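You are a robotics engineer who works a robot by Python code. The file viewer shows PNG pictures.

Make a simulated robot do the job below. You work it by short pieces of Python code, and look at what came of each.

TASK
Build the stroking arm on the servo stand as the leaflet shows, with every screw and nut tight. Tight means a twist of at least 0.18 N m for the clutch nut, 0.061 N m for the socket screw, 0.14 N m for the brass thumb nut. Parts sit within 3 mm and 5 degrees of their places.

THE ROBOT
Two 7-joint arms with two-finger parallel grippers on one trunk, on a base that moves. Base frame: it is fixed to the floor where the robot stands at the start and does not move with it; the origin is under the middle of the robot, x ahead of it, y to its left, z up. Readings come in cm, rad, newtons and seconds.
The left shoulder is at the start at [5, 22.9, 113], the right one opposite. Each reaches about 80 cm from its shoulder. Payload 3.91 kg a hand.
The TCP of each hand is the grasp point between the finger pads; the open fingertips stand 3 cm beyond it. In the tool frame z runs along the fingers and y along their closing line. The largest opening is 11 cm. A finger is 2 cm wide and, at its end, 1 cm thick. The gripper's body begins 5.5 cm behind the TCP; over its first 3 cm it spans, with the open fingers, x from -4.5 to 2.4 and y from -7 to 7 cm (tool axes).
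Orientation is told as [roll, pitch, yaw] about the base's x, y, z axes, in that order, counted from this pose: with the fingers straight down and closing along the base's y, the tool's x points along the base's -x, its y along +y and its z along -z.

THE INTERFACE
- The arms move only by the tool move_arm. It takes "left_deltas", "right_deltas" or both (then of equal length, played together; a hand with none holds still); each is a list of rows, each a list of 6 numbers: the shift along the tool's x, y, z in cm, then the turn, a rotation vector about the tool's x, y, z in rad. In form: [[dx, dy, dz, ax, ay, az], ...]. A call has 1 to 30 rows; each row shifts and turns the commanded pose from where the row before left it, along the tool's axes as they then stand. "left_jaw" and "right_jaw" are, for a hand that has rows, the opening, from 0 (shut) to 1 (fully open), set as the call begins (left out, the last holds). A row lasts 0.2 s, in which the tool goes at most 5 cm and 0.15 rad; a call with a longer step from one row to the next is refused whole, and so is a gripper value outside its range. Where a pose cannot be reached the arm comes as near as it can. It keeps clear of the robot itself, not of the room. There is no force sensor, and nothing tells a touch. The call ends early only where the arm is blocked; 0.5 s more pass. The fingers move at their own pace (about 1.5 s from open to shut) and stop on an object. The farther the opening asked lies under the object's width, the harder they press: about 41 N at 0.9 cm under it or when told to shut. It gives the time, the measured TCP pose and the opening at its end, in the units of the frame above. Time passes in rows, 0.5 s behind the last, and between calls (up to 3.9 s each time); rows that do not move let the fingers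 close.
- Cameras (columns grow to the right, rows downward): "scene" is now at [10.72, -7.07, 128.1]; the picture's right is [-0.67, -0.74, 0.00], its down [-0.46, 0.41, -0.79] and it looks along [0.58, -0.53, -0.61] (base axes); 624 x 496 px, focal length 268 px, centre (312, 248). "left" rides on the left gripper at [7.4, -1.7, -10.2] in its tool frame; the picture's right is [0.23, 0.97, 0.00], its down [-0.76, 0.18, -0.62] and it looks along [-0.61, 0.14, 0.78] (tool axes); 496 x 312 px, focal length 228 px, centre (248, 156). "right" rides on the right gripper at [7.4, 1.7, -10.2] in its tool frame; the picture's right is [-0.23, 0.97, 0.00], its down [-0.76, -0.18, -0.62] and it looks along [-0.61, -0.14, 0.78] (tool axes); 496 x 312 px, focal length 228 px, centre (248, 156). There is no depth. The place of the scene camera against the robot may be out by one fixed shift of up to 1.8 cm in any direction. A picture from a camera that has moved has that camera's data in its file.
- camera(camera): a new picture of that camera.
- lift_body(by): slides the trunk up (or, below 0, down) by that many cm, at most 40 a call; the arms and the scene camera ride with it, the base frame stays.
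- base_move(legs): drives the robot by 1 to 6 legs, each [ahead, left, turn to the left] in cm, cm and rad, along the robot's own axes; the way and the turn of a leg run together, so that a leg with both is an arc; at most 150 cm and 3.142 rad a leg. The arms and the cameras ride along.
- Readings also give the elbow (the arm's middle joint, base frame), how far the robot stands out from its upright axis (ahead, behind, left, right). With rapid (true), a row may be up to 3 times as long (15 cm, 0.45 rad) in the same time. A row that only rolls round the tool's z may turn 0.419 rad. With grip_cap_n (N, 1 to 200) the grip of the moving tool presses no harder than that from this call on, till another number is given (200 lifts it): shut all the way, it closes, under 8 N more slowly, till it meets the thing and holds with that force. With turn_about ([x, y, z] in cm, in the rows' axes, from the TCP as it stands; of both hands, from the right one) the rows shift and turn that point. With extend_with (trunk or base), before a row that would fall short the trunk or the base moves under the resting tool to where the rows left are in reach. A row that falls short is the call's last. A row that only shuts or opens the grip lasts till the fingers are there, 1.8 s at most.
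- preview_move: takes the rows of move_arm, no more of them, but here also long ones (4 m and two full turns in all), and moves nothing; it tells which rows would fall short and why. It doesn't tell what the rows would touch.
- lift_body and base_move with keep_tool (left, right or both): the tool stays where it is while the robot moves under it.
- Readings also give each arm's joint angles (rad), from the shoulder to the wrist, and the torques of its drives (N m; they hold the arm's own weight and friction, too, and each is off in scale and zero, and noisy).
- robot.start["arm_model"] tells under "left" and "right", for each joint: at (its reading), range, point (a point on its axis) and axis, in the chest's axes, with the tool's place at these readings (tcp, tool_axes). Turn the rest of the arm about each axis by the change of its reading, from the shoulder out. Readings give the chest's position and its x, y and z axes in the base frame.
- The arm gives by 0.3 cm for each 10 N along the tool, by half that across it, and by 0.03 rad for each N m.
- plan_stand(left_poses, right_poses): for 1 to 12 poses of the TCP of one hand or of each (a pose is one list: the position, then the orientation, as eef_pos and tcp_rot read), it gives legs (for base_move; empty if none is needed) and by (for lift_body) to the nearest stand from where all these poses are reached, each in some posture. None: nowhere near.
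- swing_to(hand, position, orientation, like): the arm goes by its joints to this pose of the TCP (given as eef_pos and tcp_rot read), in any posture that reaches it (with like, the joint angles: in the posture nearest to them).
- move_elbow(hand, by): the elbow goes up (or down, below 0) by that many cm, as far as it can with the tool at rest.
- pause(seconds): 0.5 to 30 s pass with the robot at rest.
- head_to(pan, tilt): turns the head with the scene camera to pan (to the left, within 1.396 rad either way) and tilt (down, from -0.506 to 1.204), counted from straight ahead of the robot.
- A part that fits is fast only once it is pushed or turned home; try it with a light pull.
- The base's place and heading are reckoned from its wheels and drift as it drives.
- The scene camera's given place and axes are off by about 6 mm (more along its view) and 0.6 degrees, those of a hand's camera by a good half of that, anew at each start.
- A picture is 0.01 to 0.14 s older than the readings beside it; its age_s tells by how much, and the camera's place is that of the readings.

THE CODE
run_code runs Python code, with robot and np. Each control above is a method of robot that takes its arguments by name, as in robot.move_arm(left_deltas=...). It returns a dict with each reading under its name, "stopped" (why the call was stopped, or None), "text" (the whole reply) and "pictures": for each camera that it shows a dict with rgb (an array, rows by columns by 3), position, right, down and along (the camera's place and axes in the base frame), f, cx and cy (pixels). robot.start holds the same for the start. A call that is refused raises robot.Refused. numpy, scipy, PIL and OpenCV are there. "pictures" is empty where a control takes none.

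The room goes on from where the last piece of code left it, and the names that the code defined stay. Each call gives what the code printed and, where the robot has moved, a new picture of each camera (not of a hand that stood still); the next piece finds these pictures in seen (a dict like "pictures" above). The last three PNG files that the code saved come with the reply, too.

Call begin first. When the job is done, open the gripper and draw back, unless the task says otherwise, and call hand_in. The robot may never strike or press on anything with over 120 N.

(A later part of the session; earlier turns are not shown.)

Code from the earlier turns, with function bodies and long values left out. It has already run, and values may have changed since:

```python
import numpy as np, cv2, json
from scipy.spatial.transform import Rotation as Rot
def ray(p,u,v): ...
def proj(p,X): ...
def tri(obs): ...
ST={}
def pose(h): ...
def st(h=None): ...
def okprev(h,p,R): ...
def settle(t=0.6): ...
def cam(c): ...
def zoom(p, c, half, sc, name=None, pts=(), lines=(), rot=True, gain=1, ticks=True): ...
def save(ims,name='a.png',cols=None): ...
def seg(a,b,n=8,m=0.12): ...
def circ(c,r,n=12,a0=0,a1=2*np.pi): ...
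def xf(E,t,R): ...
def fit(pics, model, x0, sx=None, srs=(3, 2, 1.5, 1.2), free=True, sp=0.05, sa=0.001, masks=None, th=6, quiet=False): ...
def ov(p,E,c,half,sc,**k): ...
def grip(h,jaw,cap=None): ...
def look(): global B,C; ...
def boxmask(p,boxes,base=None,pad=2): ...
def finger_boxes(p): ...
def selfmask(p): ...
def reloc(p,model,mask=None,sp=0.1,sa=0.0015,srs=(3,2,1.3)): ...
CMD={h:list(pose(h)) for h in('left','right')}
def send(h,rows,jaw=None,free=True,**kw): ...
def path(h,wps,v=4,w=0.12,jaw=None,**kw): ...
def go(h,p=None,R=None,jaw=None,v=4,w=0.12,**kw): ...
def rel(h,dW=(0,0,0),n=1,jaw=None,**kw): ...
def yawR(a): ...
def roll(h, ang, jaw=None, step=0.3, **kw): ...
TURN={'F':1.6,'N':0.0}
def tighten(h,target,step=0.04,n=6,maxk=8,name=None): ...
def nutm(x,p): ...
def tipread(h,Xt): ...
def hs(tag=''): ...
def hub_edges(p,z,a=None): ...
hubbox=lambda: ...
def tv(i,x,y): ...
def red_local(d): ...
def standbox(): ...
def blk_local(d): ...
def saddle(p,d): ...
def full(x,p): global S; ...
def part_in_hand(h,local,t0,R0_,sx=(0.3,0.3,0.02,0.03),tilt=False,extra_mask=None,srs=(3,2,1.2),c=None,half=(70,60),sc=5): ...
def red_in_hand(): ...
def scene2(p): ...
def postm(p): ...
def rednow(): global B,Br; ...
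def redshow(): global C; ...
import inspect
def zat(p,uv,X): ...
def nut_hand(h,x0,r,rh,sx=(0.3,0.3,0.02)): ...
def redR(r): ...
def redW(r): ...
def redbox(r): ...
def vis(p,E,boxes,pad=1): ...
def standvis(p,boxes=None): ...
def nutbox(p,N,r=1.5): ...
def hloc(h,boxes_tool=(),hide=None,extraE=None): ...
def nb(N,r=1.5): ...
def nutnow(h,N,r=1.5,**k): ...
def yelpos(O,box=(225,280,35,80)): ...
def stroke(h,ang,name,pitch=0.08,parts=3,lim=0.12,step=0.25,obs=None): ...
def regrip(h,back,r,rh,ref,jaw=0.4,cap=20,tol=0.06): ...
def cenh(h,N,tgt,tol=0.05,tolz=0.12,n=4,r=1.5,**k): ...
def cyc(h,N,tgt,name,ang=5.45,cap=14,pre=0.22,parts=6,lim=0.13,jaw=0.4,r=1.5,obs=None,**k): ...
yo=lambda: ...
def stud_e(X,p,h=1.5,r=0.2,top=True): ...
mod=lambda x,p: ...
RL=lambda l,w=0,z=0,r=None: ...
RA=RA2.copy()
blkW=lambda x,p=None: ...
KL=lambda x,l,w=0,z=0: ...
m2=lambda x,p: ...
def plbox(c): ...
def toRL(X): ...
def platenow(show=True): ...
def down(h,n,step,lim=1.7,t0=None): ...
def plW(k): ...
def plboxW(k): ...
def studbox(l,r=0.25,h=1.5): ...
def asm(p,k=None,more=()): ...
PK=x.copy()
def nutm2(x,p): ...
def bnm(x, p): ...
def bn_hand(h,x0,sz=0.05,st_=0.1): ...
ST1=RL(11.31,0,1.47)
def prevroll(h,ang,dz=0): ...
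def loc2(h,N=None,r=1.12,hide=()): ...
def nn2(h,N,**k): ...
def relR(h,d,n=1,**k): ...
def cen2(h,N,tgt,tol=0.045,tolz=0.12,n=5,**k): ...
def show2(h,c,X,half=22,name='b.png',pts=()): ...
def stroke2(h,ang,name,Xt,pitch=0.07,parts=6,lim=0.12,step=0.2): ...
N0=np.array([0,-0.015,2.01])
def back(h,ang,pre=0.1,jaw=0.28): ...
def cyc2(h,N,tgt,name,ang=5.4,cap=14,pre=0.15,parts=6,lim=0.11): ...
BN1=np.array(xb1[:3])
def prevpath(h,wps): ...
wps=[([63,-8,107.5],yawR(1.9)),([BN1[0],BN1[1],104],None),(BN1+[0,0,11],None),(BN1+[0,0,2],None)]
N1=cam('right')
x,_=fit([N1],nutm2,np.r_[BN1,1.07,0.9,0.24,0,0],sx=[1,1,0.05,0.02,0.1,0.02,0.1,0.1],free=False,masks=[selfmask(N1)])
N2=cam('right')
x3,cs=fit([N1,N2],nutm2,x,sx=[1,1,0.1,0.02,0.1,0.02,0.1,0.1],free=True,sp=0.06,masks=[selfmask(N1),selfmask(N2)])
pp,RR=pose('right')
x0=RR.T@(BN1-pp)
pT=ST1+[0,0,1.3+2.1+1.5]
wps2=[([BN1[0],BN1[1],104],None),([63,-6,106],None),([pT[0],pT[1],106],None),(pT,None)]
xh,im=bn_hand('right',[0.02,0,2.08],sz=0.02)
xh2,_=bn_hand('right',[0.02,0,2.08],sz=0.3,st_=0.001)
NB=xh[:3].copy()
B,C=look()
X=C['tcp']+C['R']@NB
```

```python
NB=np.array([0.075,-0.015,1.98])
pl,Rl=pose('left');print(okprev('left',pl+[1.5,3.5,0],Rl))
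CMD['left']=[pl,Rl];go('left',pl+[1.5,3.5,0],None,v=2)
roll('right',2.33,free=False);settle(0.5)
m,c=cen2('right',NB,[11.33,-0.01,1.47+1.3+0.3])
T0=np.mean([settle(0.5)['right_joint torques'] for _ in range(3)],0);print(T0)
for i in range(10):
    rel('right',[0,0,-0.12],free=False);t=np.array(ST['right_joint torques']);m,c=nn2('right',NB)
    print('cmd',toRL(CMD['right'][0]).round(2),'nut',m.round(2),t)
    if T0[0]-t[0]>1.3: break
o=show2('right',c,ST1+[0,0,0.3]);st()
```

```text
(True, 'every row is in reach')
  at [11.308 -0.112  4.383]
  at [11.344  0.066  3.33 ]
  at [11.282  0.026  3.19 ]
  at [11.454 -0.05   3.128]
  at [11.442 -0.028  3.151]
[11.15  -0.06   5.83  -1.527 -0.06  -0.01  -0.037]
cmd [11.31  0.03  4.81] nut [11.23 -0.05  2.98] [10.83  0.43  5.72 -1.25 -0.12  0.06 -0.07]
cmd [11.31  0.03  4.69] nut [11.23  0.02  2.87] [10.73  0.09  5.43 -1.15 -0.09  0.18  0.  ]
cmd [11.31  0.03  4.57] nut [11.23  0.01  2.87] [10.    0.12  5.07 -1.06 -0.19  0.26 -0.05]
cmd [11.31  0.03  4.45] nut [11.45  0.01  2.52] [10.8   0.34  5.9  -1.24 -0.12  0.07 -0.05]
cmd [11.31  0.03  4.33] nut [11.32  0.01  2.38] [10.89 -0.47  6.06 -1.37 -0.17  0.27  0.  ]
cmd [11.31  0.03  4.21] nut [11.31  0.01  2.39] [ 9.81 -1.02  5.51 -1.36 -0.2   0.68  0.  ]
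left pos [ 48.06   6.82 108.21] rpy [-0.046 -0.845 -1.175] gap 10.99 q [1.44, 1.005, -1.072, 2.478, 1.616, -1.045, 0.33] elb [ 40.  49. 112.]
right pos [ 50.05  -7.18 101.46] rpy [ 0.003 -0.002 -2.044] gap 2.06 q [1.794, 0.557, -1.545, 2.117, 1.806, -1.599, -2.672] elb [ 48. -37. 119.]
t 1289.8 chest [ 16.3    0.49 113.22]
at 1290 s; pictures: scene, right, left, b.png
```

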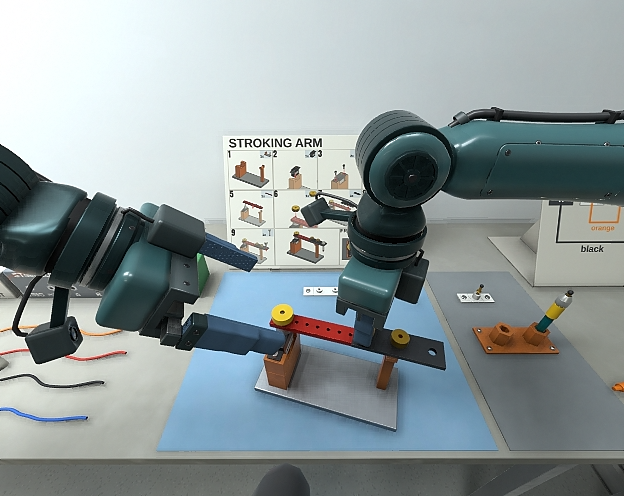

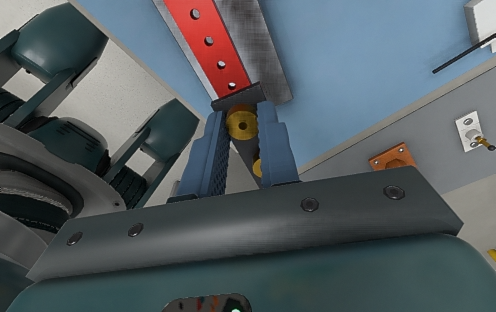

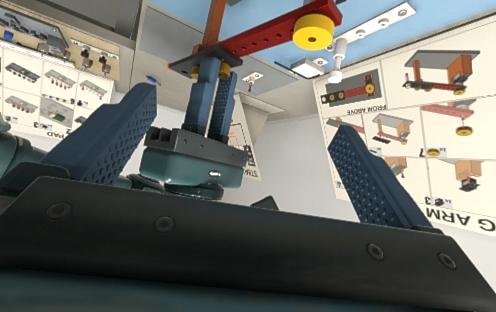

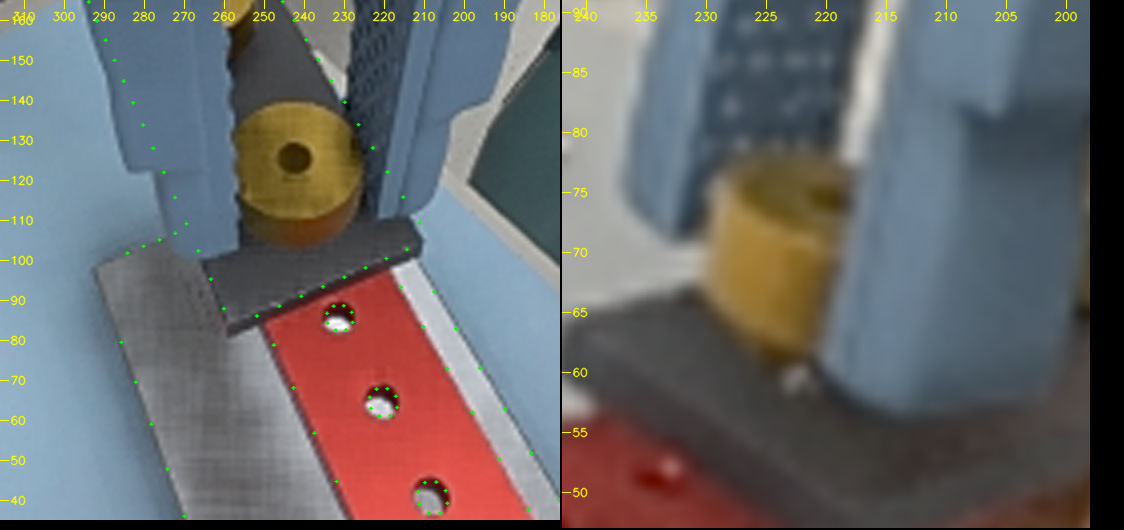

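```python
relR('right',[0.05,0,0],free=False);print(ST['right_joint torques'])
TURN['b1']=0
ok=stroke2('right',5.4,'b1',NB,lim=0.16)
m,c=nn2('right',NB);print(m)
OO=[]
if ok:
    back('right',5.4);OO=[cam('left')]
    for z in (2.30,2.24):
        ok=cyc2('right',N0,[11.33,0.0,z],'b1',lim=0.13);OO.append(cam('left'))
        if not ok: break
save([zoom(o,(220,68),16,12,gain=1.4) for o in OO],'b.png');st()
```

```text
[10.04, 0.03, 5.54, -1.1, -0.14, 0.23, -0.08]
 turns 0.14 j7 -1.782 read [11.3   0.09  2.42] [10.66, 0.37, 5.91, -1.47, -0.16, 0.11, 0.03]
 turns 0.29 j7 -0.897 read [11.35  0.08  2.36] [11.34, 0.19, 5.53, -1.51, -0.04, 0.05, 0.01]
 turns 0.43 j7 -0.021 read [11.3   0.09  2.23] [11.23, 0.29, 5.35, -1.95, -0.06, 0.07, 0.03]
 turns 0.57 j7 0.843 read [11.32  0.08  2.22] [10.87, 0.02, 5.19, -2.0, 0.1, 0.15, 0.03]
 turns 0.72 j7 1.703 read [11.32  0.1   2.34] [10.46, -0.23, 5.05, -2.52, 0.18, 0.15, -0.01]
 turns 0.86 j7 2.546 read [11.22  0.11  2.14] [10.33, -0.43, 4.29, -2.86, 0.2, -0.04, 0.03]
[11.314  0.037  2.285]
  at [11.349  0.043  2.461]
  at [11.257  0.02   2.321]
  at [11.373 -0.002  2.279]
 gap 2.11 [9.77, 0.14, 5.04, -1.09, -0.18, 0.14, -0.01]
 turns 1.00 j7 -1.778 read [11.45  0.09  2.26] [10.78, -0.32, 4.63, -2.33, -0.44, -0.07, 0.03]
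 turns 1.15 j7 -0.894 read [11.28  0.04  2.32] [10.53, 0.63, 4.51, -1.2, -0.02, -0.36, 0.03]
 turns 1.29 j7 -0.017 read [11.39 -0.03  2.11] [9.58, 0.44, 4.25, -1.78, 0.08, -0.47, 0.01]
 turns 1.43 j7 0.855 read [11.44 -0.03  2.09] [10.0, -0.4, 3.68, -1.33, 0.38, -0.83, -0.01]
 turns 1.58 j7 1.709 read [11.31  0.04  1.98] [9.26, -0.13, 3.69, -2.12, 0.03, -0.45, 0.01]
 turns 1.72 j7 2.566 read [11.32  0.03  1.96] [10.01, 0.33, 3.54, -1.46, 0.34, -0.58, 0.01]
  at [11.53   0.041  2.378]
  at [11.278  0.008  2.345]
  at [11.299 -0.059  2.16 ]
  at [11.287 -0.049  2.168]
  at [11.289 -0.049  2.17 ]
 gap 2.08 [9.87, 0.18, 5.05, -1.03, -0.18, 0.16, 0.0]
 turns 1.86 j7 -1.775 read [11.39  0.01  2.2 ] [10.69, -0.19, 4.88, -1.22, 0.02, 0.1, 0.02]
 turns 2.01 j7 -0.89 read [11.37  0.01  2.17] [10.42, -0.55, 4.6, -1.92, 0.03, 0.11, -0.02]
 turns 2.15 j7 -0.012 read [11.32 -0.01  2.12] [10.36, -0.78, 4.55, -1.62, -0.03, 0.14, -0.01]
 turns 2.29 j7 0.857 read [11.33  0.01  2.1 ] [10.22, -0.73, 4.19, -1.73, -0.13, 0.07, 0.01]
 turns 2.44 j7 1.723 read [11.34  0.02  2.09] [10.59, 0.25, 5.1, -2.49, 0.12, 0.01, 0.03]
 turns 2.58 j7 2.566 read [11.36  0.01  2.08] [10.71, 0.11, 4.65, -2.88, 0.04, 0.18, 0.02]
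left pos [ 48.07   6.87 108.21] rpy [-0.045 -0.842 -1.173] gap 10.99 q [1.44, 1.005, -1.072, 2.478, 1.616, -1.045, 0.33] elb [ 39.  49. 112.]
right pos [ 50.23  -7.22 101.12] rpy [-0.001 -0.002 -2.046] gap 3.1 q [1.759, 0.557, -1.517, 2.114, 1.791, -1.62, -2.67] elb [ 48. -37. 118.]
t 1341.7 chest [ 16.27   0.57 113.11]
at 1342 s; pictures: scene, right, b.png
```

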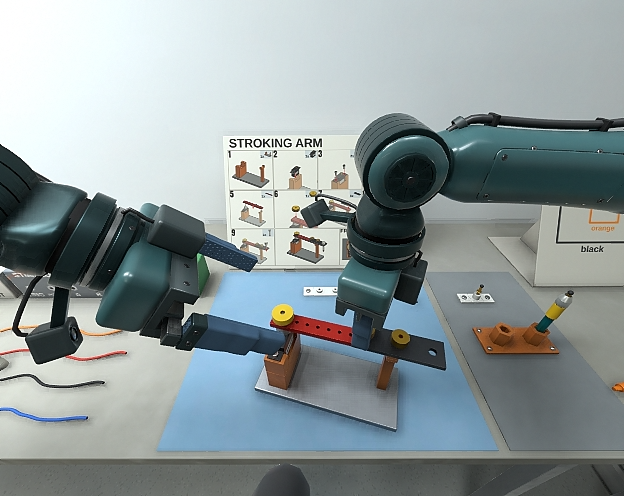

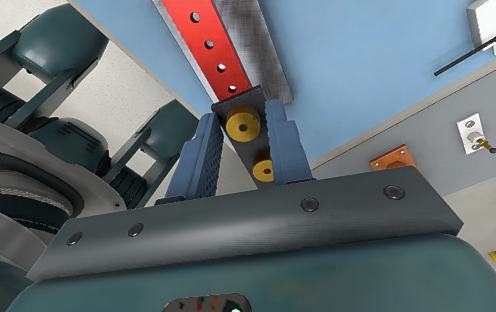

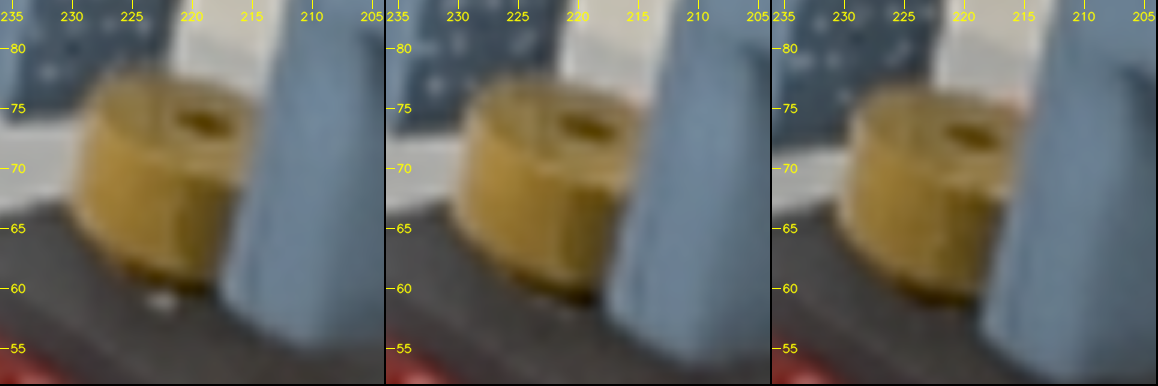

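```python
OO=OO[-1:]
for z in (2.18,2.12):
    ok=cyc2('right',N0,[11.32,0.0,z],'b1',lim=0.13);OO.append(cam('left'))
    if not ok: break
save([zoom(o,(220,68),16,12,gain=1.4) for o in OO],'b.png');st();print(ok,TURN)
```

```text
at [11.36   0.051  2.187]
  at [11.421  0.052  2.186]
  at [11.126  0.033  2.224]
  at [11.319 -0.075  2.111]
  at [11.368 -0.104  2.124]
 gap 2.08 [9.84, 0.05, 4.99, -1.06, -0.18, 0.16, -0.02]
 turns 2.72 j7 -1.782 read [11.31 -0.08  2.13] [9.97, -0.07, 4.09, -0.79, 0.01, 0.14, -0.02]
 turns 2.86 j7 -0.894 read [11.25 -0.09  2.05] [10.46, 0.04, 4.18, -1.31, 0.18, -0.7, 0.02]
 turns 3.01 j7 -0.014 read [11.23 -0.04  2.03] [9.95, 0.49, 4.25, -1.14, 0.02, -0.55, 0.02]
 turns 3.15 j7 0.864 read [11.24  0.01  1.96] [10.23, -0.42, 4.2, -1.84, 0.11, -0.26, 0.01]
 turns 3.29 j7 1.733 read [11.27  0.01  1.95] [10.44, -0.57, 4.7, -1.2, 0.44, -0.16, 0.02]
 turns 3.44 j7 2.585 read [11.3  -0.    1.93] [10.0, -0.14, 3.79, -1.53, 0.52, -0.77, 0.02]
  at [11.45   0.     2.126]
  at [11.279 -0.037  2.068]
  at [11.28  -0.038  2.057]
  at [11.418 -0.01   2.174]
  at [11.339  0.104  2.117]
 gap 2.13 [9.86, 0.17, 5.05, -0.95, -0.2, 0.16, -0.03]
 turns 3.58 j7 -1.784 read [11.38  0.1   1.96] [10.45, 0.03, 4.72, -1.01, 0.11, 0.11, 0.0]
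 turns 3.72 j7 -0.895 read [11.37  0.09  1.94] [10.14, -0.06, 6.29, -1.44, -0.13, 0.75, 0.05]
 turns 3.87 j7 -0.01 read [11.29  0.11  1.95] [10.46, -0.12, 4.72, -1.55, -0.02, 0.06, 0.0]
 turns 4.01 j7 0.864 read [11.3   0.19  1.94] [10.68, -0.25, 5.25, -1.8, 0.19, 0.08, 0.06]
 turns 4.15 j7 1.733 read [11.25  0.06  1.82] [10.71, -0.99, 5.55, -2.59, 0.26, 0.69, 0.09]
 turns 4.30 j7 2.58 read [11.38  0.03  2.07] [10.52, -0.14, 5.54, -3.42, -0.07, -0.06, -0.14]
left pos [ 48.08   6.86 108.21] rpy [-0.045 -0.843 -1.172] gap 10.99 q [1.443, 1.005, -1.07, 2.477, 1.621, -1.049, 0.33] elb [ 40.  49. 111.]
right pos [ 50.09  -7.21 101.18] rpy [-0.003 -0.005 -1.156] gap 2.09 q [2.243, 0.468, -2.018, 2.117, 2.049, -1.206, 2.58] elb [ 44. -35. 130.]
t 1370.8 chest [ 16.49   0.44 113.  ]
False {'F': 34.14799999999986, 'N': 33.77300000000002, 'yel': 27.661666666666683, 'x': 0, 'b2': 33.120000000000005, 'b1': 26.999999999999986}
at 1371 s; pictures: scene, right, b.png
```

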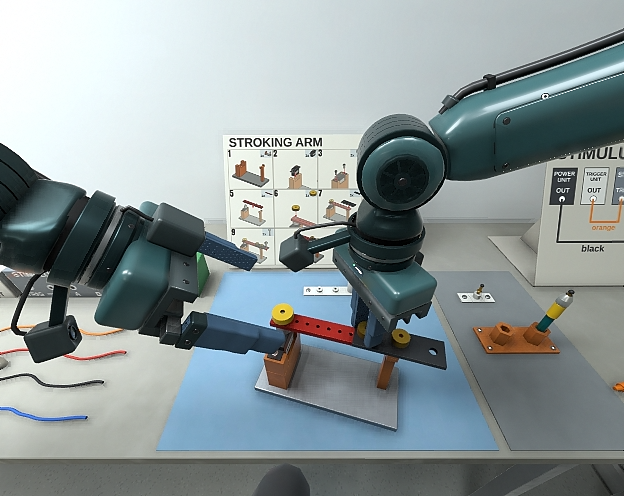

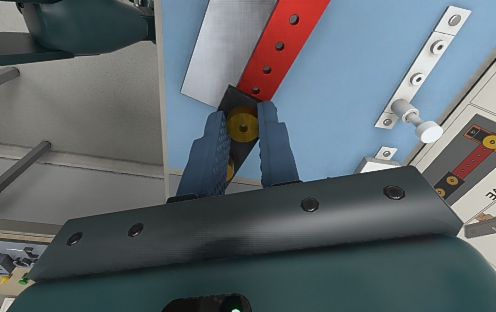

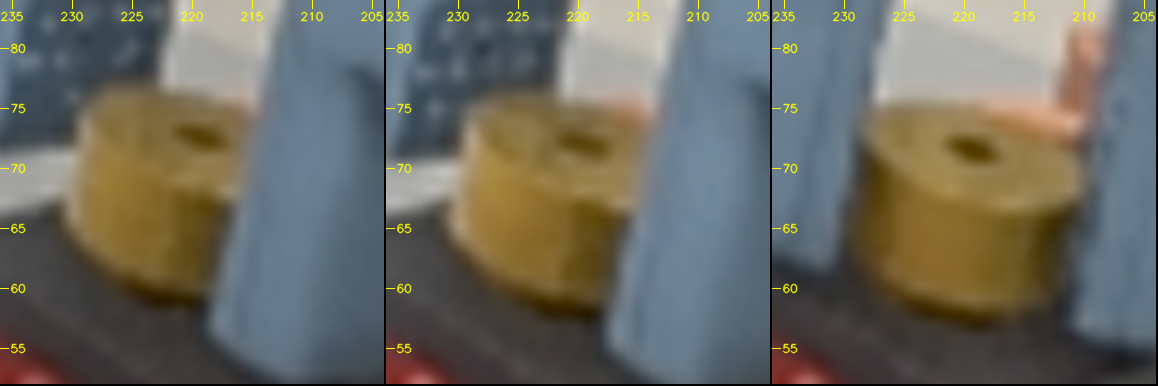

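```python
back('right',5.1)
m,c=cen2('right',N0,[11.32,0.0,2.03],tol=0.06)
b0=[]
for i in range(5): roll('right',-0.03,free=False);b0.append(ST['right_joint torques'][6])
print('open baseline',b0,np.mean(b0),nn2('right',N0)[0])
grip('right',0,200);settle(0.5);rel('right',[0,0,-0.12],free=False);print(ST['right_finger_gap'],ST['right_joint torques'])
Oref=cam('left')
tighten('right',0.205,step=0.04,n=6,maxk=8,name='b1')
O=cam('left')
save([zoom(o,(225,55),(55,35),7,gain=1.4) for o in (Oref,O)],'b.png');st()
```

```text
at [11.256  0.011  2.036]
  at [11.352  0.04   2.036]
open baseline [-0.03, 0.0, -0.01, -0.02, 0.0] -0.012 [11.363  0.035  1.942]
2.05 [9.87, -0.64, 4.96, -1.24, -0.25, -0.06, 0.04]
j7 -1.993 [0.17, 0.16, 0.17, 0.14, 0.15, 0.16] 0.158
j7 -1.758 [0.16, 0.19, 0.19, 0.2, 0.2, 0.22] 0.193
j7 -1.531 [0.19, 0.19, 0.19, 0.24, 0.16, 0.17] 0.19
j7 -1.286 [0.17, 0.13, 0.07, 0.08, 0.11, 0.12] 0.113
j7 -1.052 [0.21, 0.23, 0.23, 0.22, 0.2, 0.12] 0.202
j7 -0.819 [0.26, 0.27, 0.26, 0.27, 0.27, 0.25] 0.263
left pos [ 48.07   6.87 108.2 ] rpy [-0.046 -0.844 -1.173] gap 10.99 q [1.435, 1.007, -1.077, 2.482, 1.607, -1.042, 0.328] elb [ 39.  48. 112.]
right pos [ 50.13  -7.12 101.08] rpy [ 0.004 -0.002  2.364] gap 2.02 q [1.866, 0.557, -1.641, 2.117, 1.834, -1.518, -0.819] elb [ 47. -37. 121.]
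t 1397.9 chest [ 16.25   0.5  113.33]
at 1398 s; pictures: scene, right, b.png
```

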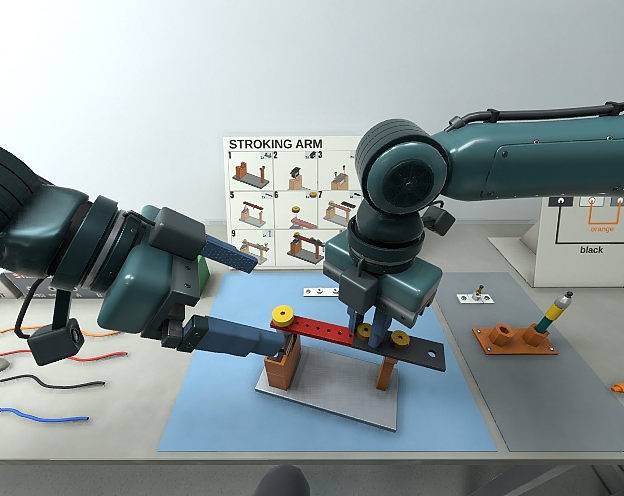

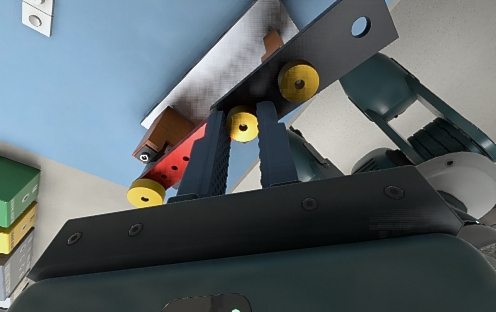

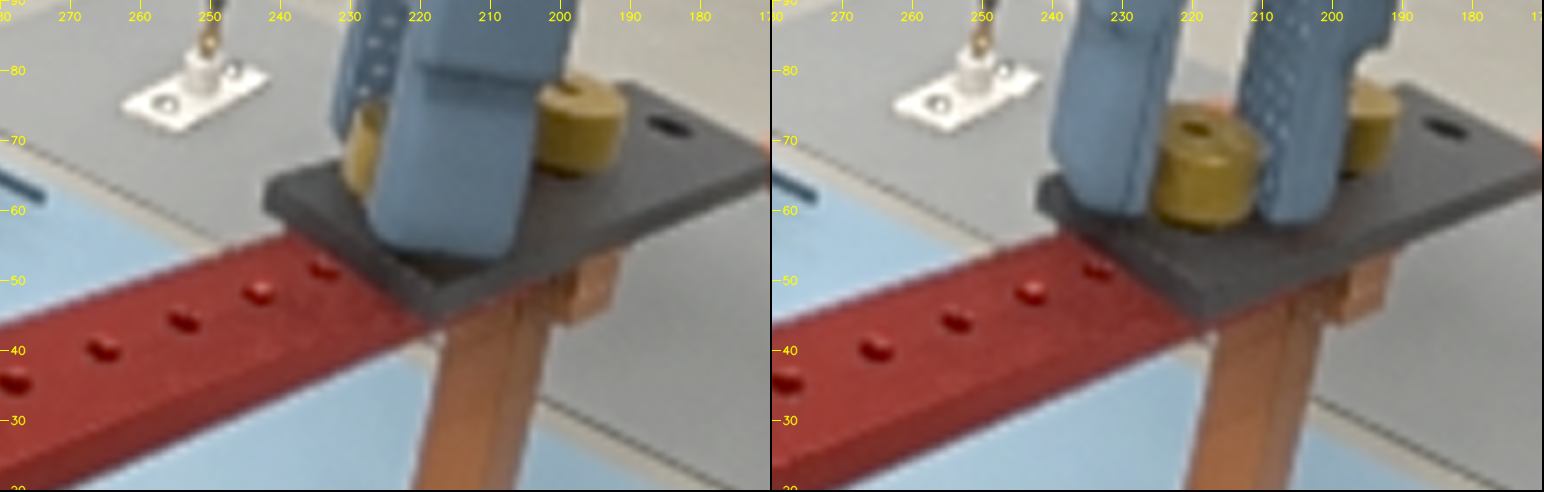

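```python
rel('right',[0,0,0.1],free=False);grip('right',0.28);settle(0.5);print(ST['right_finger_gap'])
rel('right',[0,0,6],3)
EXTRA=[(RL(l),redR(RA),(-1.12,-1.12,0.5),(1.12,1.12,1.95)) for l in(11.31,15.51)]
BR=np.array([69.5,-8.75,92.19])
wps=[([60,-9,107.5],yawR(0.3)),(BR+[0,0,11],yawR(0))]
print(prevpath('right',wps))
path('right',wps,v=3,jaw=0.4);settle(0.5)
B,C=look();R1=C
save([zoom(C,proj(C,BR-[0,0,2]).round(),35,9,gain=0.6,pts=[BR]),zoom(B,proj(B,BR-[0,0,3]).round(),35,9,gain=0.6,pts=[BR])],'b.png');st()
```

```text
3.0
every row is in reach
left pos [ 48.06   6.86 108.21] rpy [-0.046 -0.844 -1.174] gap 10.99 q [1.44, 1.005, -1.072, 2.478, 1.616, -1.045, 0.33] elb [ 39.  49. 112.]
right pos [ 69.46  -8.46 103.5 ] rpy [0.002 0.004 0.007] gap 4.44 q [1.979, 0.323, -1.922, 1.293, 2.004, -1.485, 0.876] elb [ 49. -31. 124.]
t 1406.8 chest [ 16.4    0.5  113.18]
at 1407 s; pictures: scene, right, b.png
```

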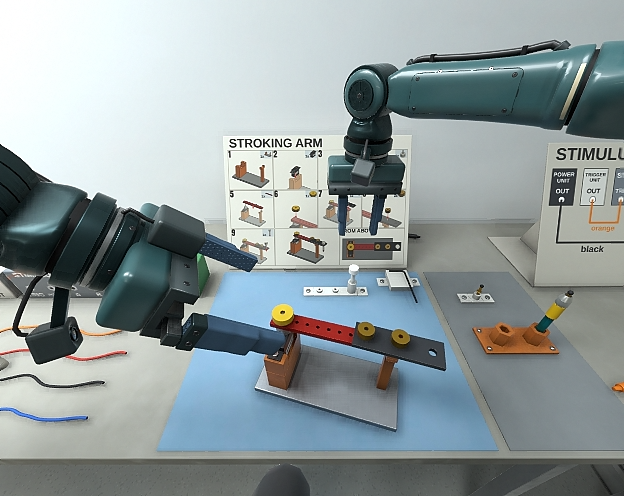

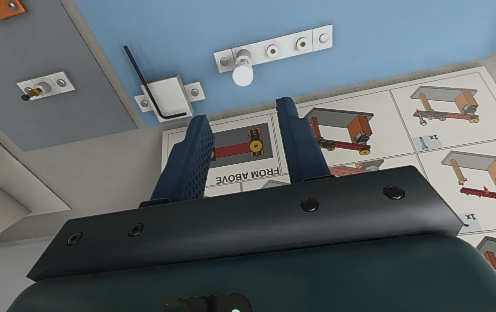

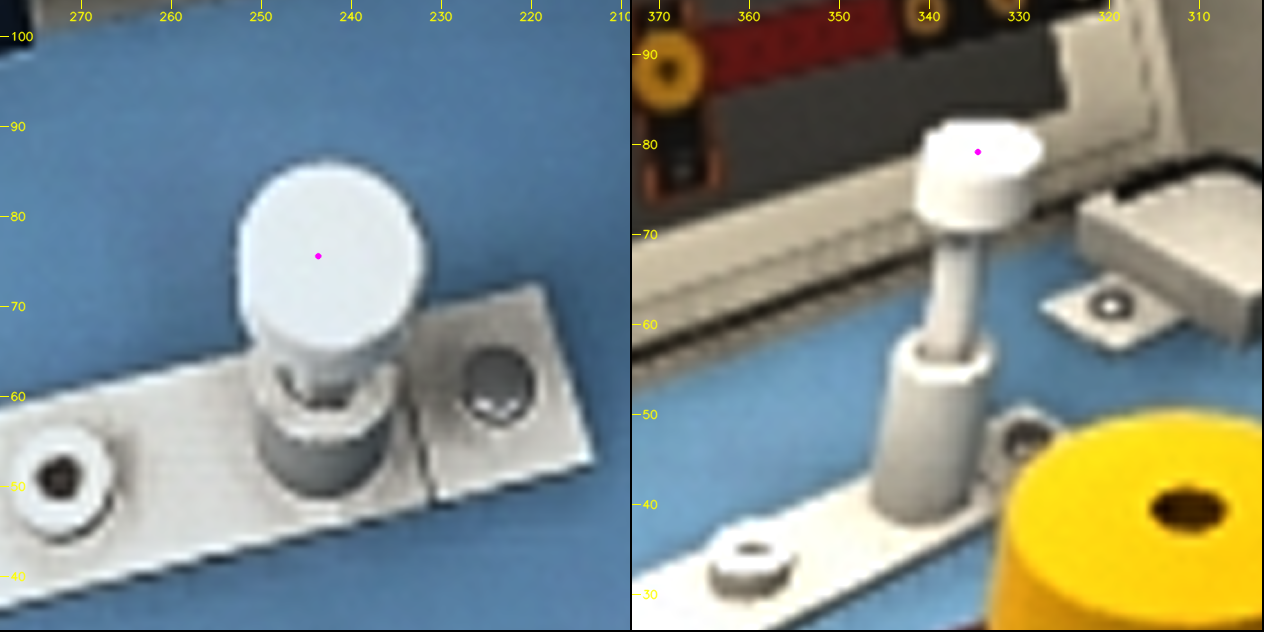

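```python
def brm(x,p):
    Rn=Rot.from_rotvec([x[5],x[6],0]).as_matrix();c=np.array(x[:3]);d=Rn.T@(c-p['position']);az=np.arctan2(-d[1],-d[0]);n=np.array([-np.sin(az),np.cos(az),0])
    E=[circ([0,0,0],x[3],20,az+1.2,az+2*np.pi-1.2),circ([0,0,-x[4]],x[3],10,az-1.1,az+1.1)]
    if p['cam']=='left': E+=[seg(s*x[7]*n+[0,0,-1.9],s*x[7]*n+[0,0,-3.3],6) for s in(1,-1)]+[seg(s*x[3]*n+[0,0,-0.2],s*x[3]*n+[0,0,-0.8],3) for s in(1,-1)]
    return xf(np.vstack(E),c,Rn)
x,cs=fit([R1,B],brm,np.r_[BR,1.05,1.05,0,0,0.42],sx=[.5,.5,.3,.1,.2,.03,.03,.05],masks=[selfmask(R1),selfmask(B)],sp=0.06)
BR=x[:3].copy();xbr=x
go('right',BR+[0,0,4.5],None,v=2.5);go('right',BR+[0,0,2.05],None,v=1);settle(0.5)
R2=cam('right')
x,cs=fit([R1,R2,B],brm,x,sx=[.5,.5,.3,.1,.2,.03,.03,.05],masks=[selfmask(R1),selfmask(R2),selfmask(B)],sp=0.06);xbr=x
print(cs[1]['R'].T@(x[:3]-cs[1]['tcp']))
save([ov(c,brm(x,c),proj(c,x[:3]-[0,0,1]).round(),30,8,gain=0.7) for c in cs],'b.png');st()
```

```text
fit [69.465 -8.843 92.299  0.99   1.133  0.013 -0.031  0.368] sd [0.069 0.06  0.091 0.011 0.043 0.017 0.018 0.019] n 73 med 0.16
fit [69.47  -8.774 92.325  0.975  1.147  0.009 -0.031  0.356] sd [0.059 0.045 0.084 0.01  0.037 0.014 0.016 0.019] n 103 med 0.17
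[ 0.028 -0.004  2.262]
left pos [ 48.07   6.87 108.21] rpy [-0.046 -0.844 -1.173] gap 10.99 q [1.438, 1.007, -1.073, 2.48, 1.614, -1.045, 0.33] elb [ 39.  49. 112.]
right pos [69.55 -8.7  94.53] rpy [0.002 0.004 0.007] gap 4.44 q [1.852, 0.328, -2.007, 1.347, 1.92, -1.311, 0.908] elb [ 50. -31. 121.]
t 1409.3 chest [ 16.4    0.5  113.23]
at 1409 s; pictures: scene, right, b.png
```

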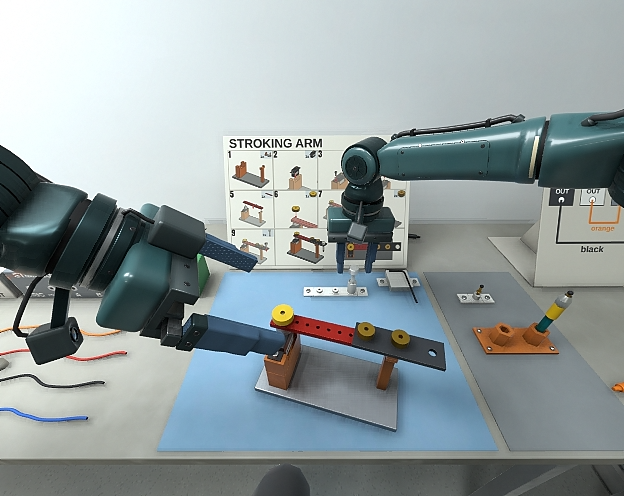

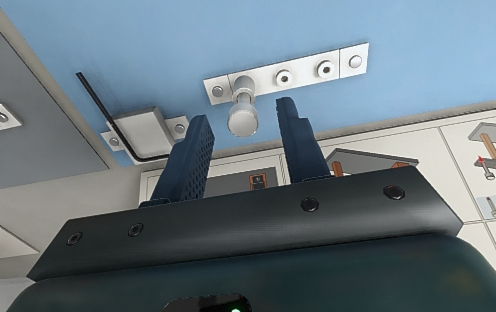

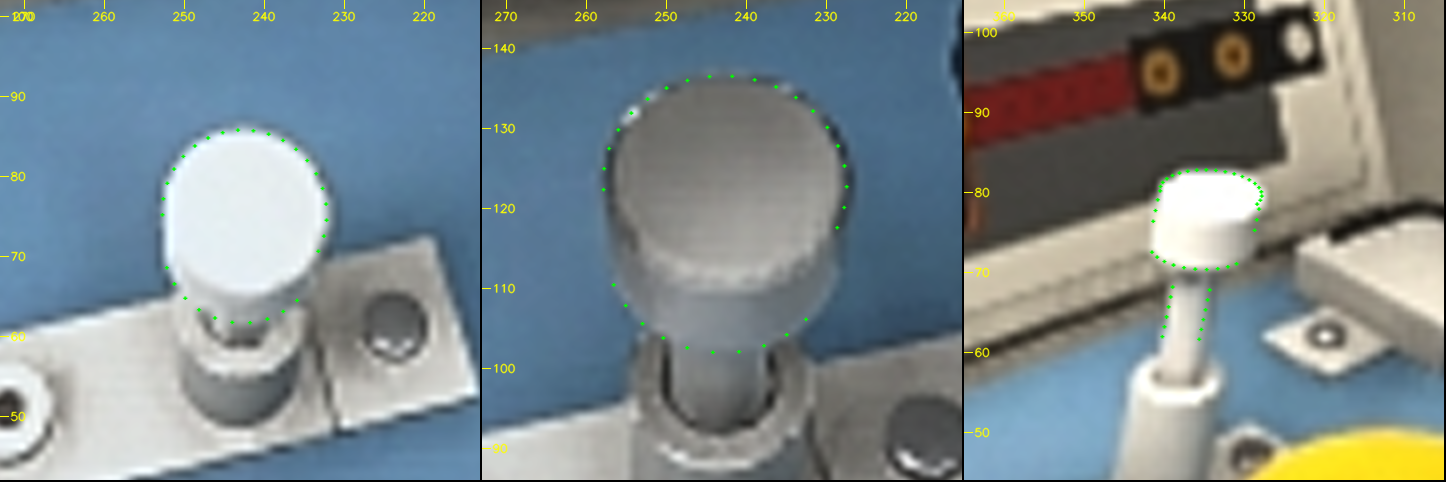

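```python
send('right',[[0.03,0,0.28,0,0,0]],free=False)
print(grip('right',0,20));settle(0.5);T0=np.array(ST['right_joint torques']);print(T0)
for i in range(4):
    rel('right',[0,0,1.0],2,free=False);print(ST['right_joint torques'])
rel('right',[0,0,11],4);settle(0.5)
B,C=look();X=C['tcp']+C['R']@[0,0,5]
save([zoom(C,(245,100),45,7,gain=0.9),zoom(B,proj(B,X).round(),40,8,gain=0.8)],'b.png');st()
```

```text
1.86
[15.28  0.19  5.65 -2.13 -0.02 -0.04 -0.03]
[15.63, 0.25, 5.67, -2.49, 0.02, -0.27, -0.09]
[15.34, -0.39, 5.8, -2.19, 0.09, -0.06, -0.02]
[14.57, -0.06, 5.74, -2.39, -0.04, -0.03, -0.04]
[15.22, -0.01, 5.78, -2.61, 0.07, -0.11, -0.08]
left pos [ 48.07   6.86 108.21] rpy [-0.046 -0.844 -1.174] gap 10.99 q [1.44, 1.007, -1.073, 2.48, 1.614, -1.045, 0.33] elb [ 39.  49. 112.]
right pos [ 69.36  -8.69 109.11] rpy [0.002 0.004 0.007] gap 1.86 q [2.063, 0.305, -1.899, 1.222, 2.068, -1.587, 0.834] elb [ 48. -30. 127.]
t 1416.9 chest [ 16.4    0.5  113.21]
at 1417 s; pictures: scene, right, b.png
```

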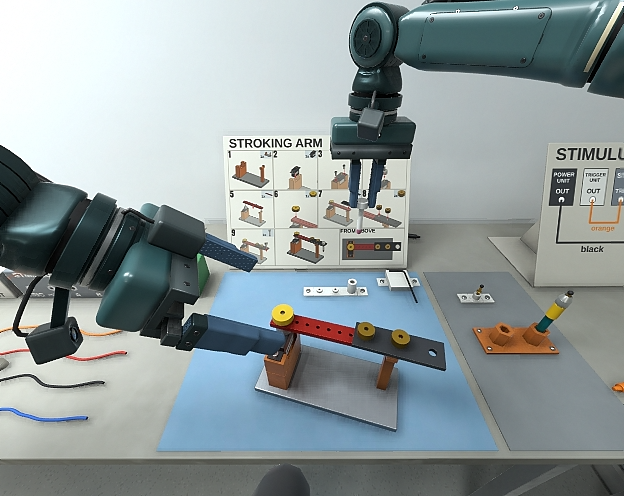

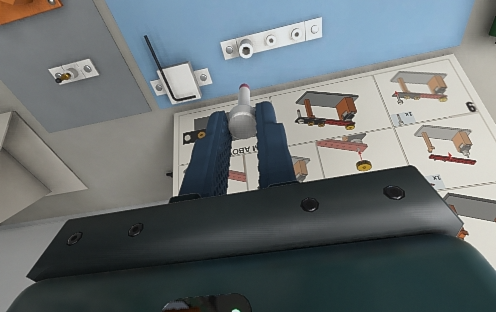

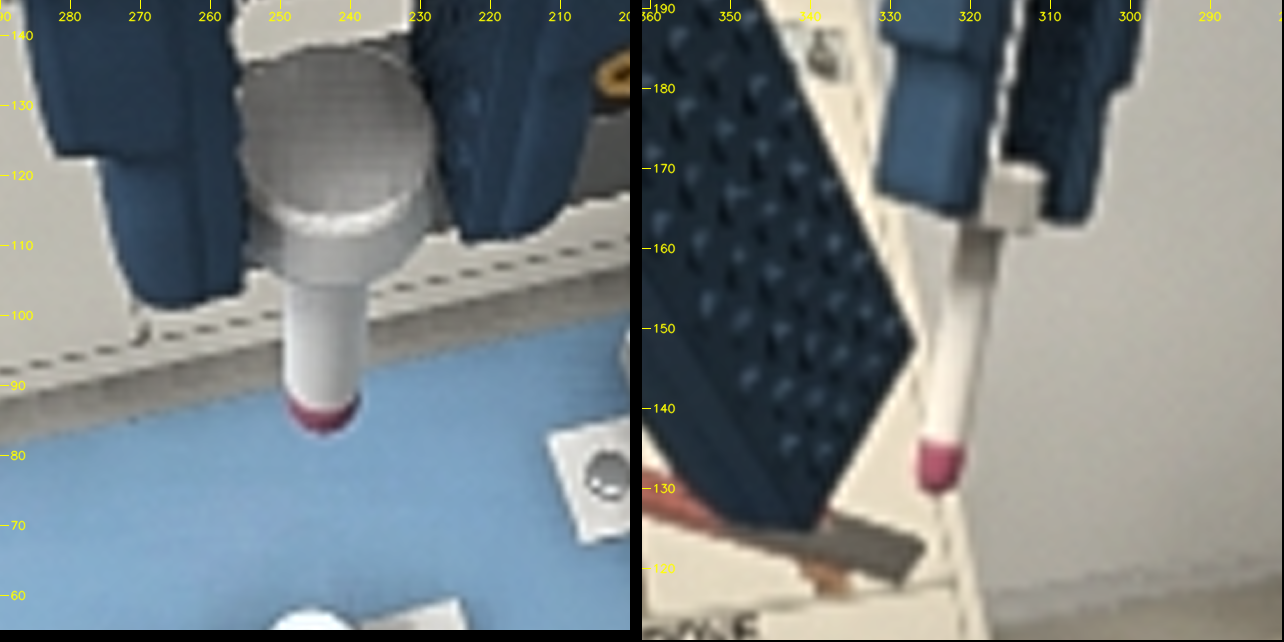

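```python
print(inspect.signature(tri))
def tri2(pv):
    A=np.zeros((3,3));b=np.zeros(3)
    for p,uv in pv:
        o,d=ray(p,*uv);d=d/np.linalg.norm(d);P=np.eye(3)-np.outer(d,d);A+=P;b+=P@o
    X=np.linalg.solve(A,b);print('res',[(proj(p,X)-uv).round(2) for p,uv in pv]);return X
X=tri2([(C,(243.8,88.2)),(B,(323.8,132.0))]);BT=C['R'].T@(X-C['tcp']);print(BT)
Hh=RL(PK[0]+8.317,PK[1]+0.008,PK[2])
rel('right',[0,0,2.5],1)
Rt=yawR(1.3);pT=Hh+[0,0,2.5]-Rt@BT
wps=[([pT[0]+4,pT[1]-1,111.5],Rt),(pT,None)];print(prevpath('right',wps))
path('right',wps,v=3);settle(0.5)
pl,Rl=pose('left');go('left',pl+[-0.5,-5,0],None,v=2);settle(0.5)
B,C=look()
def brbox(p): return [(p['tcp'],p['R'],(-1.1,-1.1,1.8),(1.1,1.1,3.3)),(p['tcp'],p['R'],(-0.55,-0.55,3.3),(0.55,0.55,BT[2]+0.5))]
for p in (C,B): asm(p,more=EXTRA+brbox(C))
x,cs=fit([C,B],lambda x,p:asm(p,x),PK,sx=[.1,.1,.05,.02],masks=[selfmask(C),boxmask(B,finger_boxes(C),selfmask(B))],sp=0.1,srs=(2.5,1.5,1))
PK=x.copy();Hl=np.array([PK[0]+8.317,PK[1]+8.317*PK[3],PK[2]])
X=cs[0]['tcp']+cs[0]['R']@BT;print('tip',toRL(X),'hole',Hl)
save([ov(cs[0],asm(cs[0]),(245,90),(50,55),6,gain=1.2,pts=[X]),ov(cs[1],asm(cs[1]),proj(B,Hh+[0,0,1.5]).round(),(32,28),11,gain=1.3,pts=[X])],'b.png');st()
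```

```text
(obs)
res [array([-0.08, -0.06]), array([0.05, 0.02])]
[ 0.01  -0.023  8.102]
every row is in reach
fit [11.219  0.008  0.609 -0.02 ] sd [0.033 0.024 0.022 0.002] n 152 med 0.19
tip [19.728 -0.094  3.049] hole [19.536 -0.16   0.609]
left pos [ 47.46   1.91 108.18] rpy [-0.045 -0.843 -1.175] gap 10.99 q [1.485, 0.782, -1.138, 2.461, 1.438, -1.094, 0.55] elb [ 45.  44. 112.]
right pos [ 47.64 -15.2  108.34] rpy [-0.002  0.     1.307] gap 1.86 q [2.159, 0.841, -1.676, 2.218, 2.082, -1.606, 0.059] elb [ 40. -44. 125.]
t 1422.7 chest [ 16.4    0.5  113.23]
at 1423 s; pictures: scene, right, left, b.png
```

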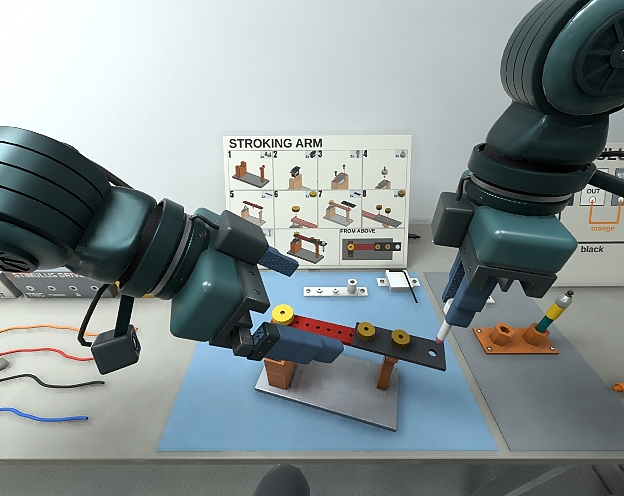

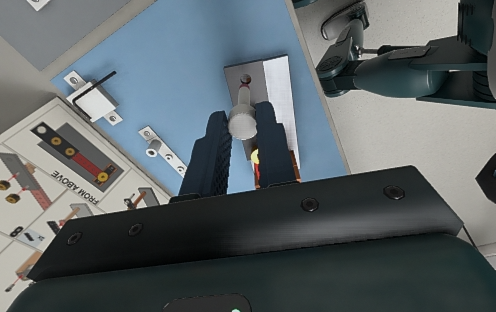

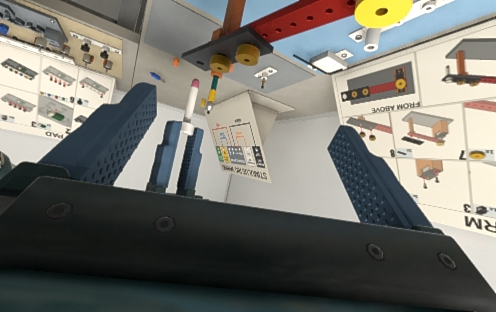

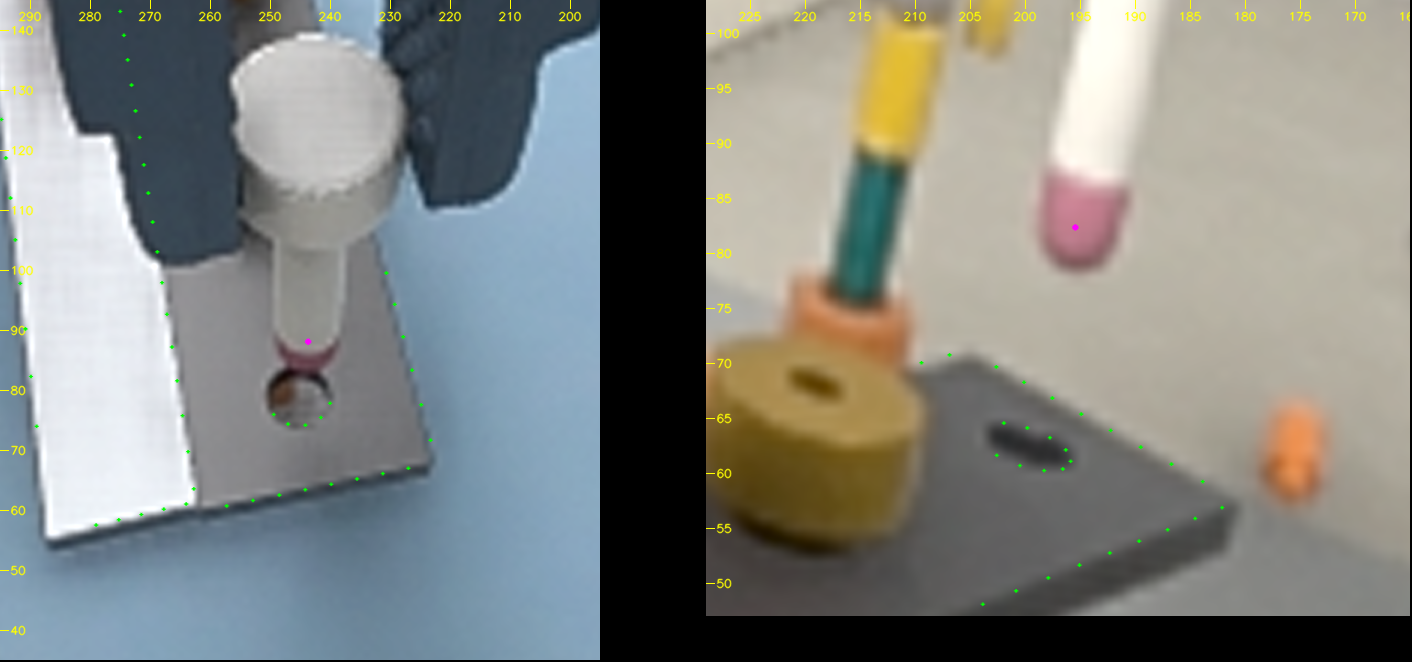

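```python
def tipb():
    B,C=look()
    for p in (C,B): asm(p,more=EXTRA+brbox(C))
    c=reloc(C,lambda q:asm(C),selfmask(C),sp=0.1,srs=(2.5,1.5,1));o=reloc(B,lambda q:asm(B),boxmask(B,finger_boxes(C),selfmask(B)),sp=0.1,srs=(2.5,1.5,1))
    X=c['tcp']+c['R']@BT;return toRL(X),c,o,X
m=toRL(X);relR('right',[Hl[0]-m[0],Hl[1]-m[1],1.3-m[2]],2,free=False);settle(0.5)
for i in range(4):
    m,c,o,X=tipb();e=Hl[:2]-m[:2];print(m.round(3))
    if np.linalg.norm(e)<0.06 or i==3: break
    relR('right',[e[0]*.6,e[1]*.6,0],free=False)
im=[zoom(c,(245,90),(30,30),9,gain=1.2,pts=[X]),zoom(o,proj(o,RL(*Hl)+[0,0,0.8]).round(),(20,20),13,gain=1.3,pts=[X,RL(*Hl)])]
T0=np.mean([settle(0.5)['right_joint torques'] for _ in range(3)],0);print(T0)
ok=down('right',6,0.25,lim=1.4,t0=T0)
m,c,o,X=tipb();print(ok,m)
save(im+[zoom(o,proj(o,RL(*Hl)+[0,0,0.8]).round(),(20,20),13,gain=1.3,pts=[X,RL(*Hl)])],'b.png')
```

```text
[19.537 -0.142  1.402]
[ 9.007 -1.72   4.93  -2.723 -0.023 -0.06  -0.033]
cmd [  0.73 -19.38  12.54] read [  0.71 -19.43  12.72] [ 8.52 -1.28  4.92 -2.48 -0.11  0.04  0.  ]
cmd [  0.73 -19.38  12.29] read [  0.68 -19.4   12.37] [ 8.63 -1.32  4.79 -2.58 -0.09  0.   -0.01]
cmd [  0.73 -19.38  12.04] read [  0.76 -19.42  12.22] [ 8.57 -2.09  4.69 -2.61 -0.11  0.    0.01]
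cmd [  0.73 -19.38  11.79] read [  0.8  -19.39  11.85] [ 8.6  -1.19  4.85 -2.39 -0.09  0.07  0.  ]
cmd [  0.73 -19.38  11.54] read [  0.72 -19.58  11.65] [ 8.75 -1.25  4.92 -2.3  -0.1   0.04  0.01]
cmd [  0.73 -19.38  11.29] read [  0.78 -19.47  11.43] [ 8.63 -2.25  5.23 -3.1  -0.18  0.37 -0.05]
True [19.535 -0.138 -0.051]
at 1429 s; pictures: scene, right, b.png
```

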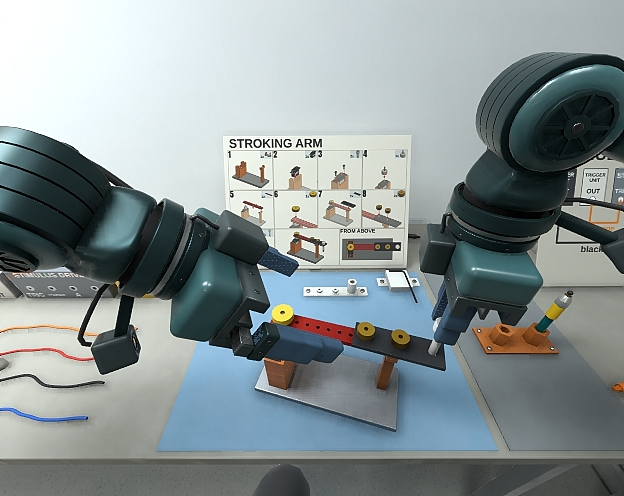

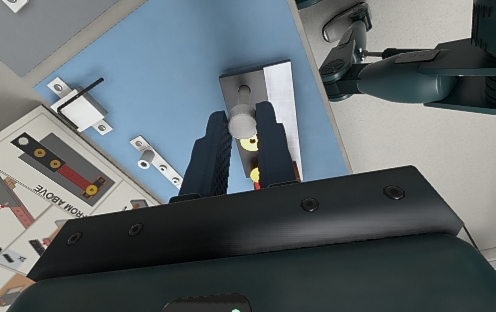

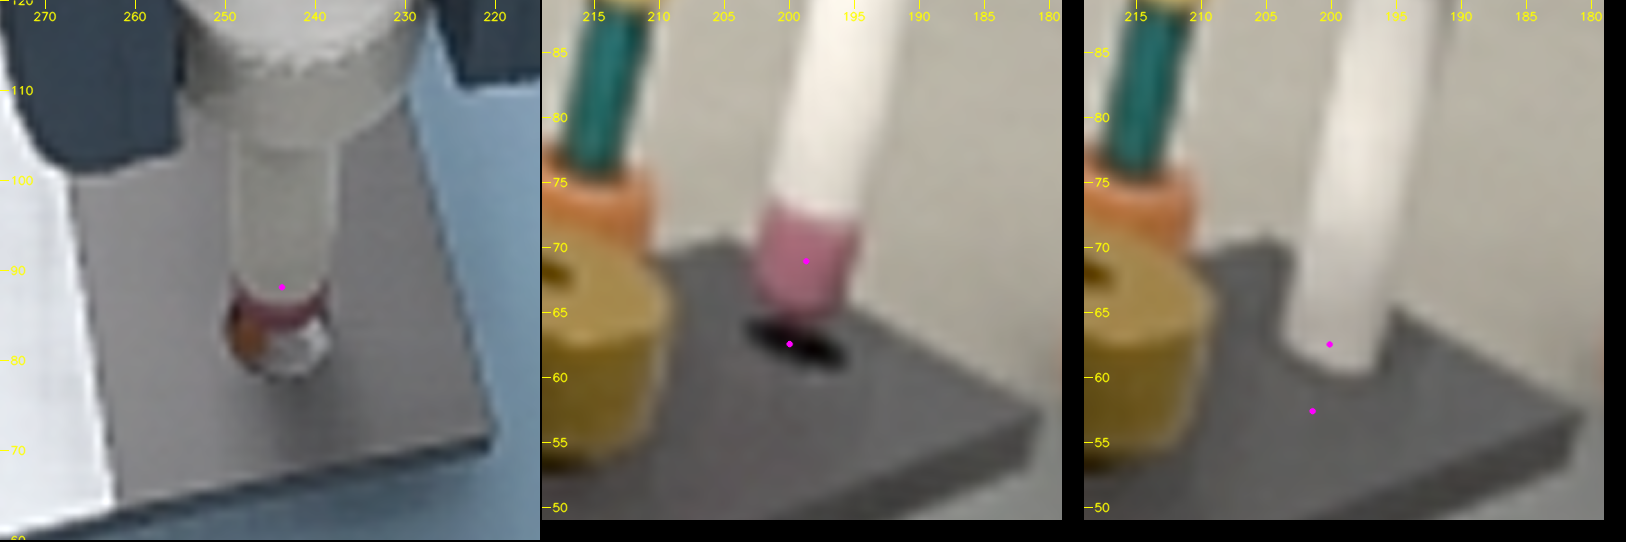

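```python
ok=down('right',7,0.5,lim=1.6,t0=T0)
if ok: ok=down('right',8,0.13,lim=1.1,t0=T0)
m,c,o,X=tipb();print(ok,m)
save([zoom(c,(245,110),(40,40),7,gain=1.2),zoom(o,proj(o,RL(*Hl)+[0,0,-1]).round(),(30,35),8,gain=1.3)],'b.png')
```

```text
cmd [  0.73 -19.38  10.79] read [  0.8  -19.39  10.9 ] [ 8.91 -2.21  5.1  -2.52 -0.1   0.46 -0.01]
cmd [  0.73 -19.38  10.29] read [  0.76 -19.37  10.49] [ 8.59 -1.3   5.01 -2.1  -0.15  0.29 -0.02]
cmd [  0.73 -19.38   9.79] read [  0.79 -19.27   9.8 ] [ 9.   -1.13  5.1  -2.5  -0.36  0.27  0.  ]
cmd [  0.73 -19.38   9.29] read [  0.7  -19.35   9.44] [ 8.63 -1.12  4.88 -2.21 -0.19  0.12 -0.01]
cmd [  0.73 -19.38   8.79] read [  0.99 -19.43   9.05] [ 8.83 -1.13  5.09 -2.03 -0.13  0.13 -0.01]
cmd [  0.73 -19.38   8.29] read [  0.81 -19.46   8.54] [ 8.6  -1.15  4.83 -1.92 -0.15  0.1  -0.01]
cmd [  0.73 -19.38   7.79] read [  0.83 -19.3    7.96] [ 8.79 -1.86  5.16 -1.83 -0.12  0.41  0.  ]
cmd [  0.73 -19.38   7.66] read [  0.82 -19.3    7.95] [ 8.86 -1.82  5.36 -2.29 -0.04  0.38 -0.02]
cmd [  0.73 -19.38   7.53] read [  0.63 -19.38   7.79] [ 8.55 -1.13  5.06 -2.02 -0.14  0.26  0.  ]
cmd [  0.73 -19.38   7.4 ] read [  0.79 -19.34   7.64] [ 8.75 -1.15  4.97 -1.85 -0.13  0.16 -0.01]
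cmd [  0.73 -19.38   7.27] read [  0.89 -19.29   7.48] [ 8.86 -2.07  5.1  -2.57 -0.16  0.1  -0.06]
cmd [  0.73 -19.38   7.14] read [  0.81 -19.37   7.32] [ 8.84 -0.97  4.98 -2.   -0.2   0.13 -0.02]
cmd [  0.73 -19.38   7.01] read [  0.82 -19.4    7.25] [ 8.78 -0.97  4.9  -1.75 -0.15  0.12  0.02]
cmd [  0.73 -19.38   6.88] read [  0.82 -19.32   7.13] [ 8.71 -1.05  4.84 -1.67 -0.11  0.1   0.01]
cmd [  0.73 -19.38   6.75] read [  0.82 -19.32   7.11] [ 7.9  -1.25  4.42 -1.54 -0.21  0.22 -0.01]
False [19.435 -0.08  -4.421]
at 1437 s; pictures: scene, right, b.png
```

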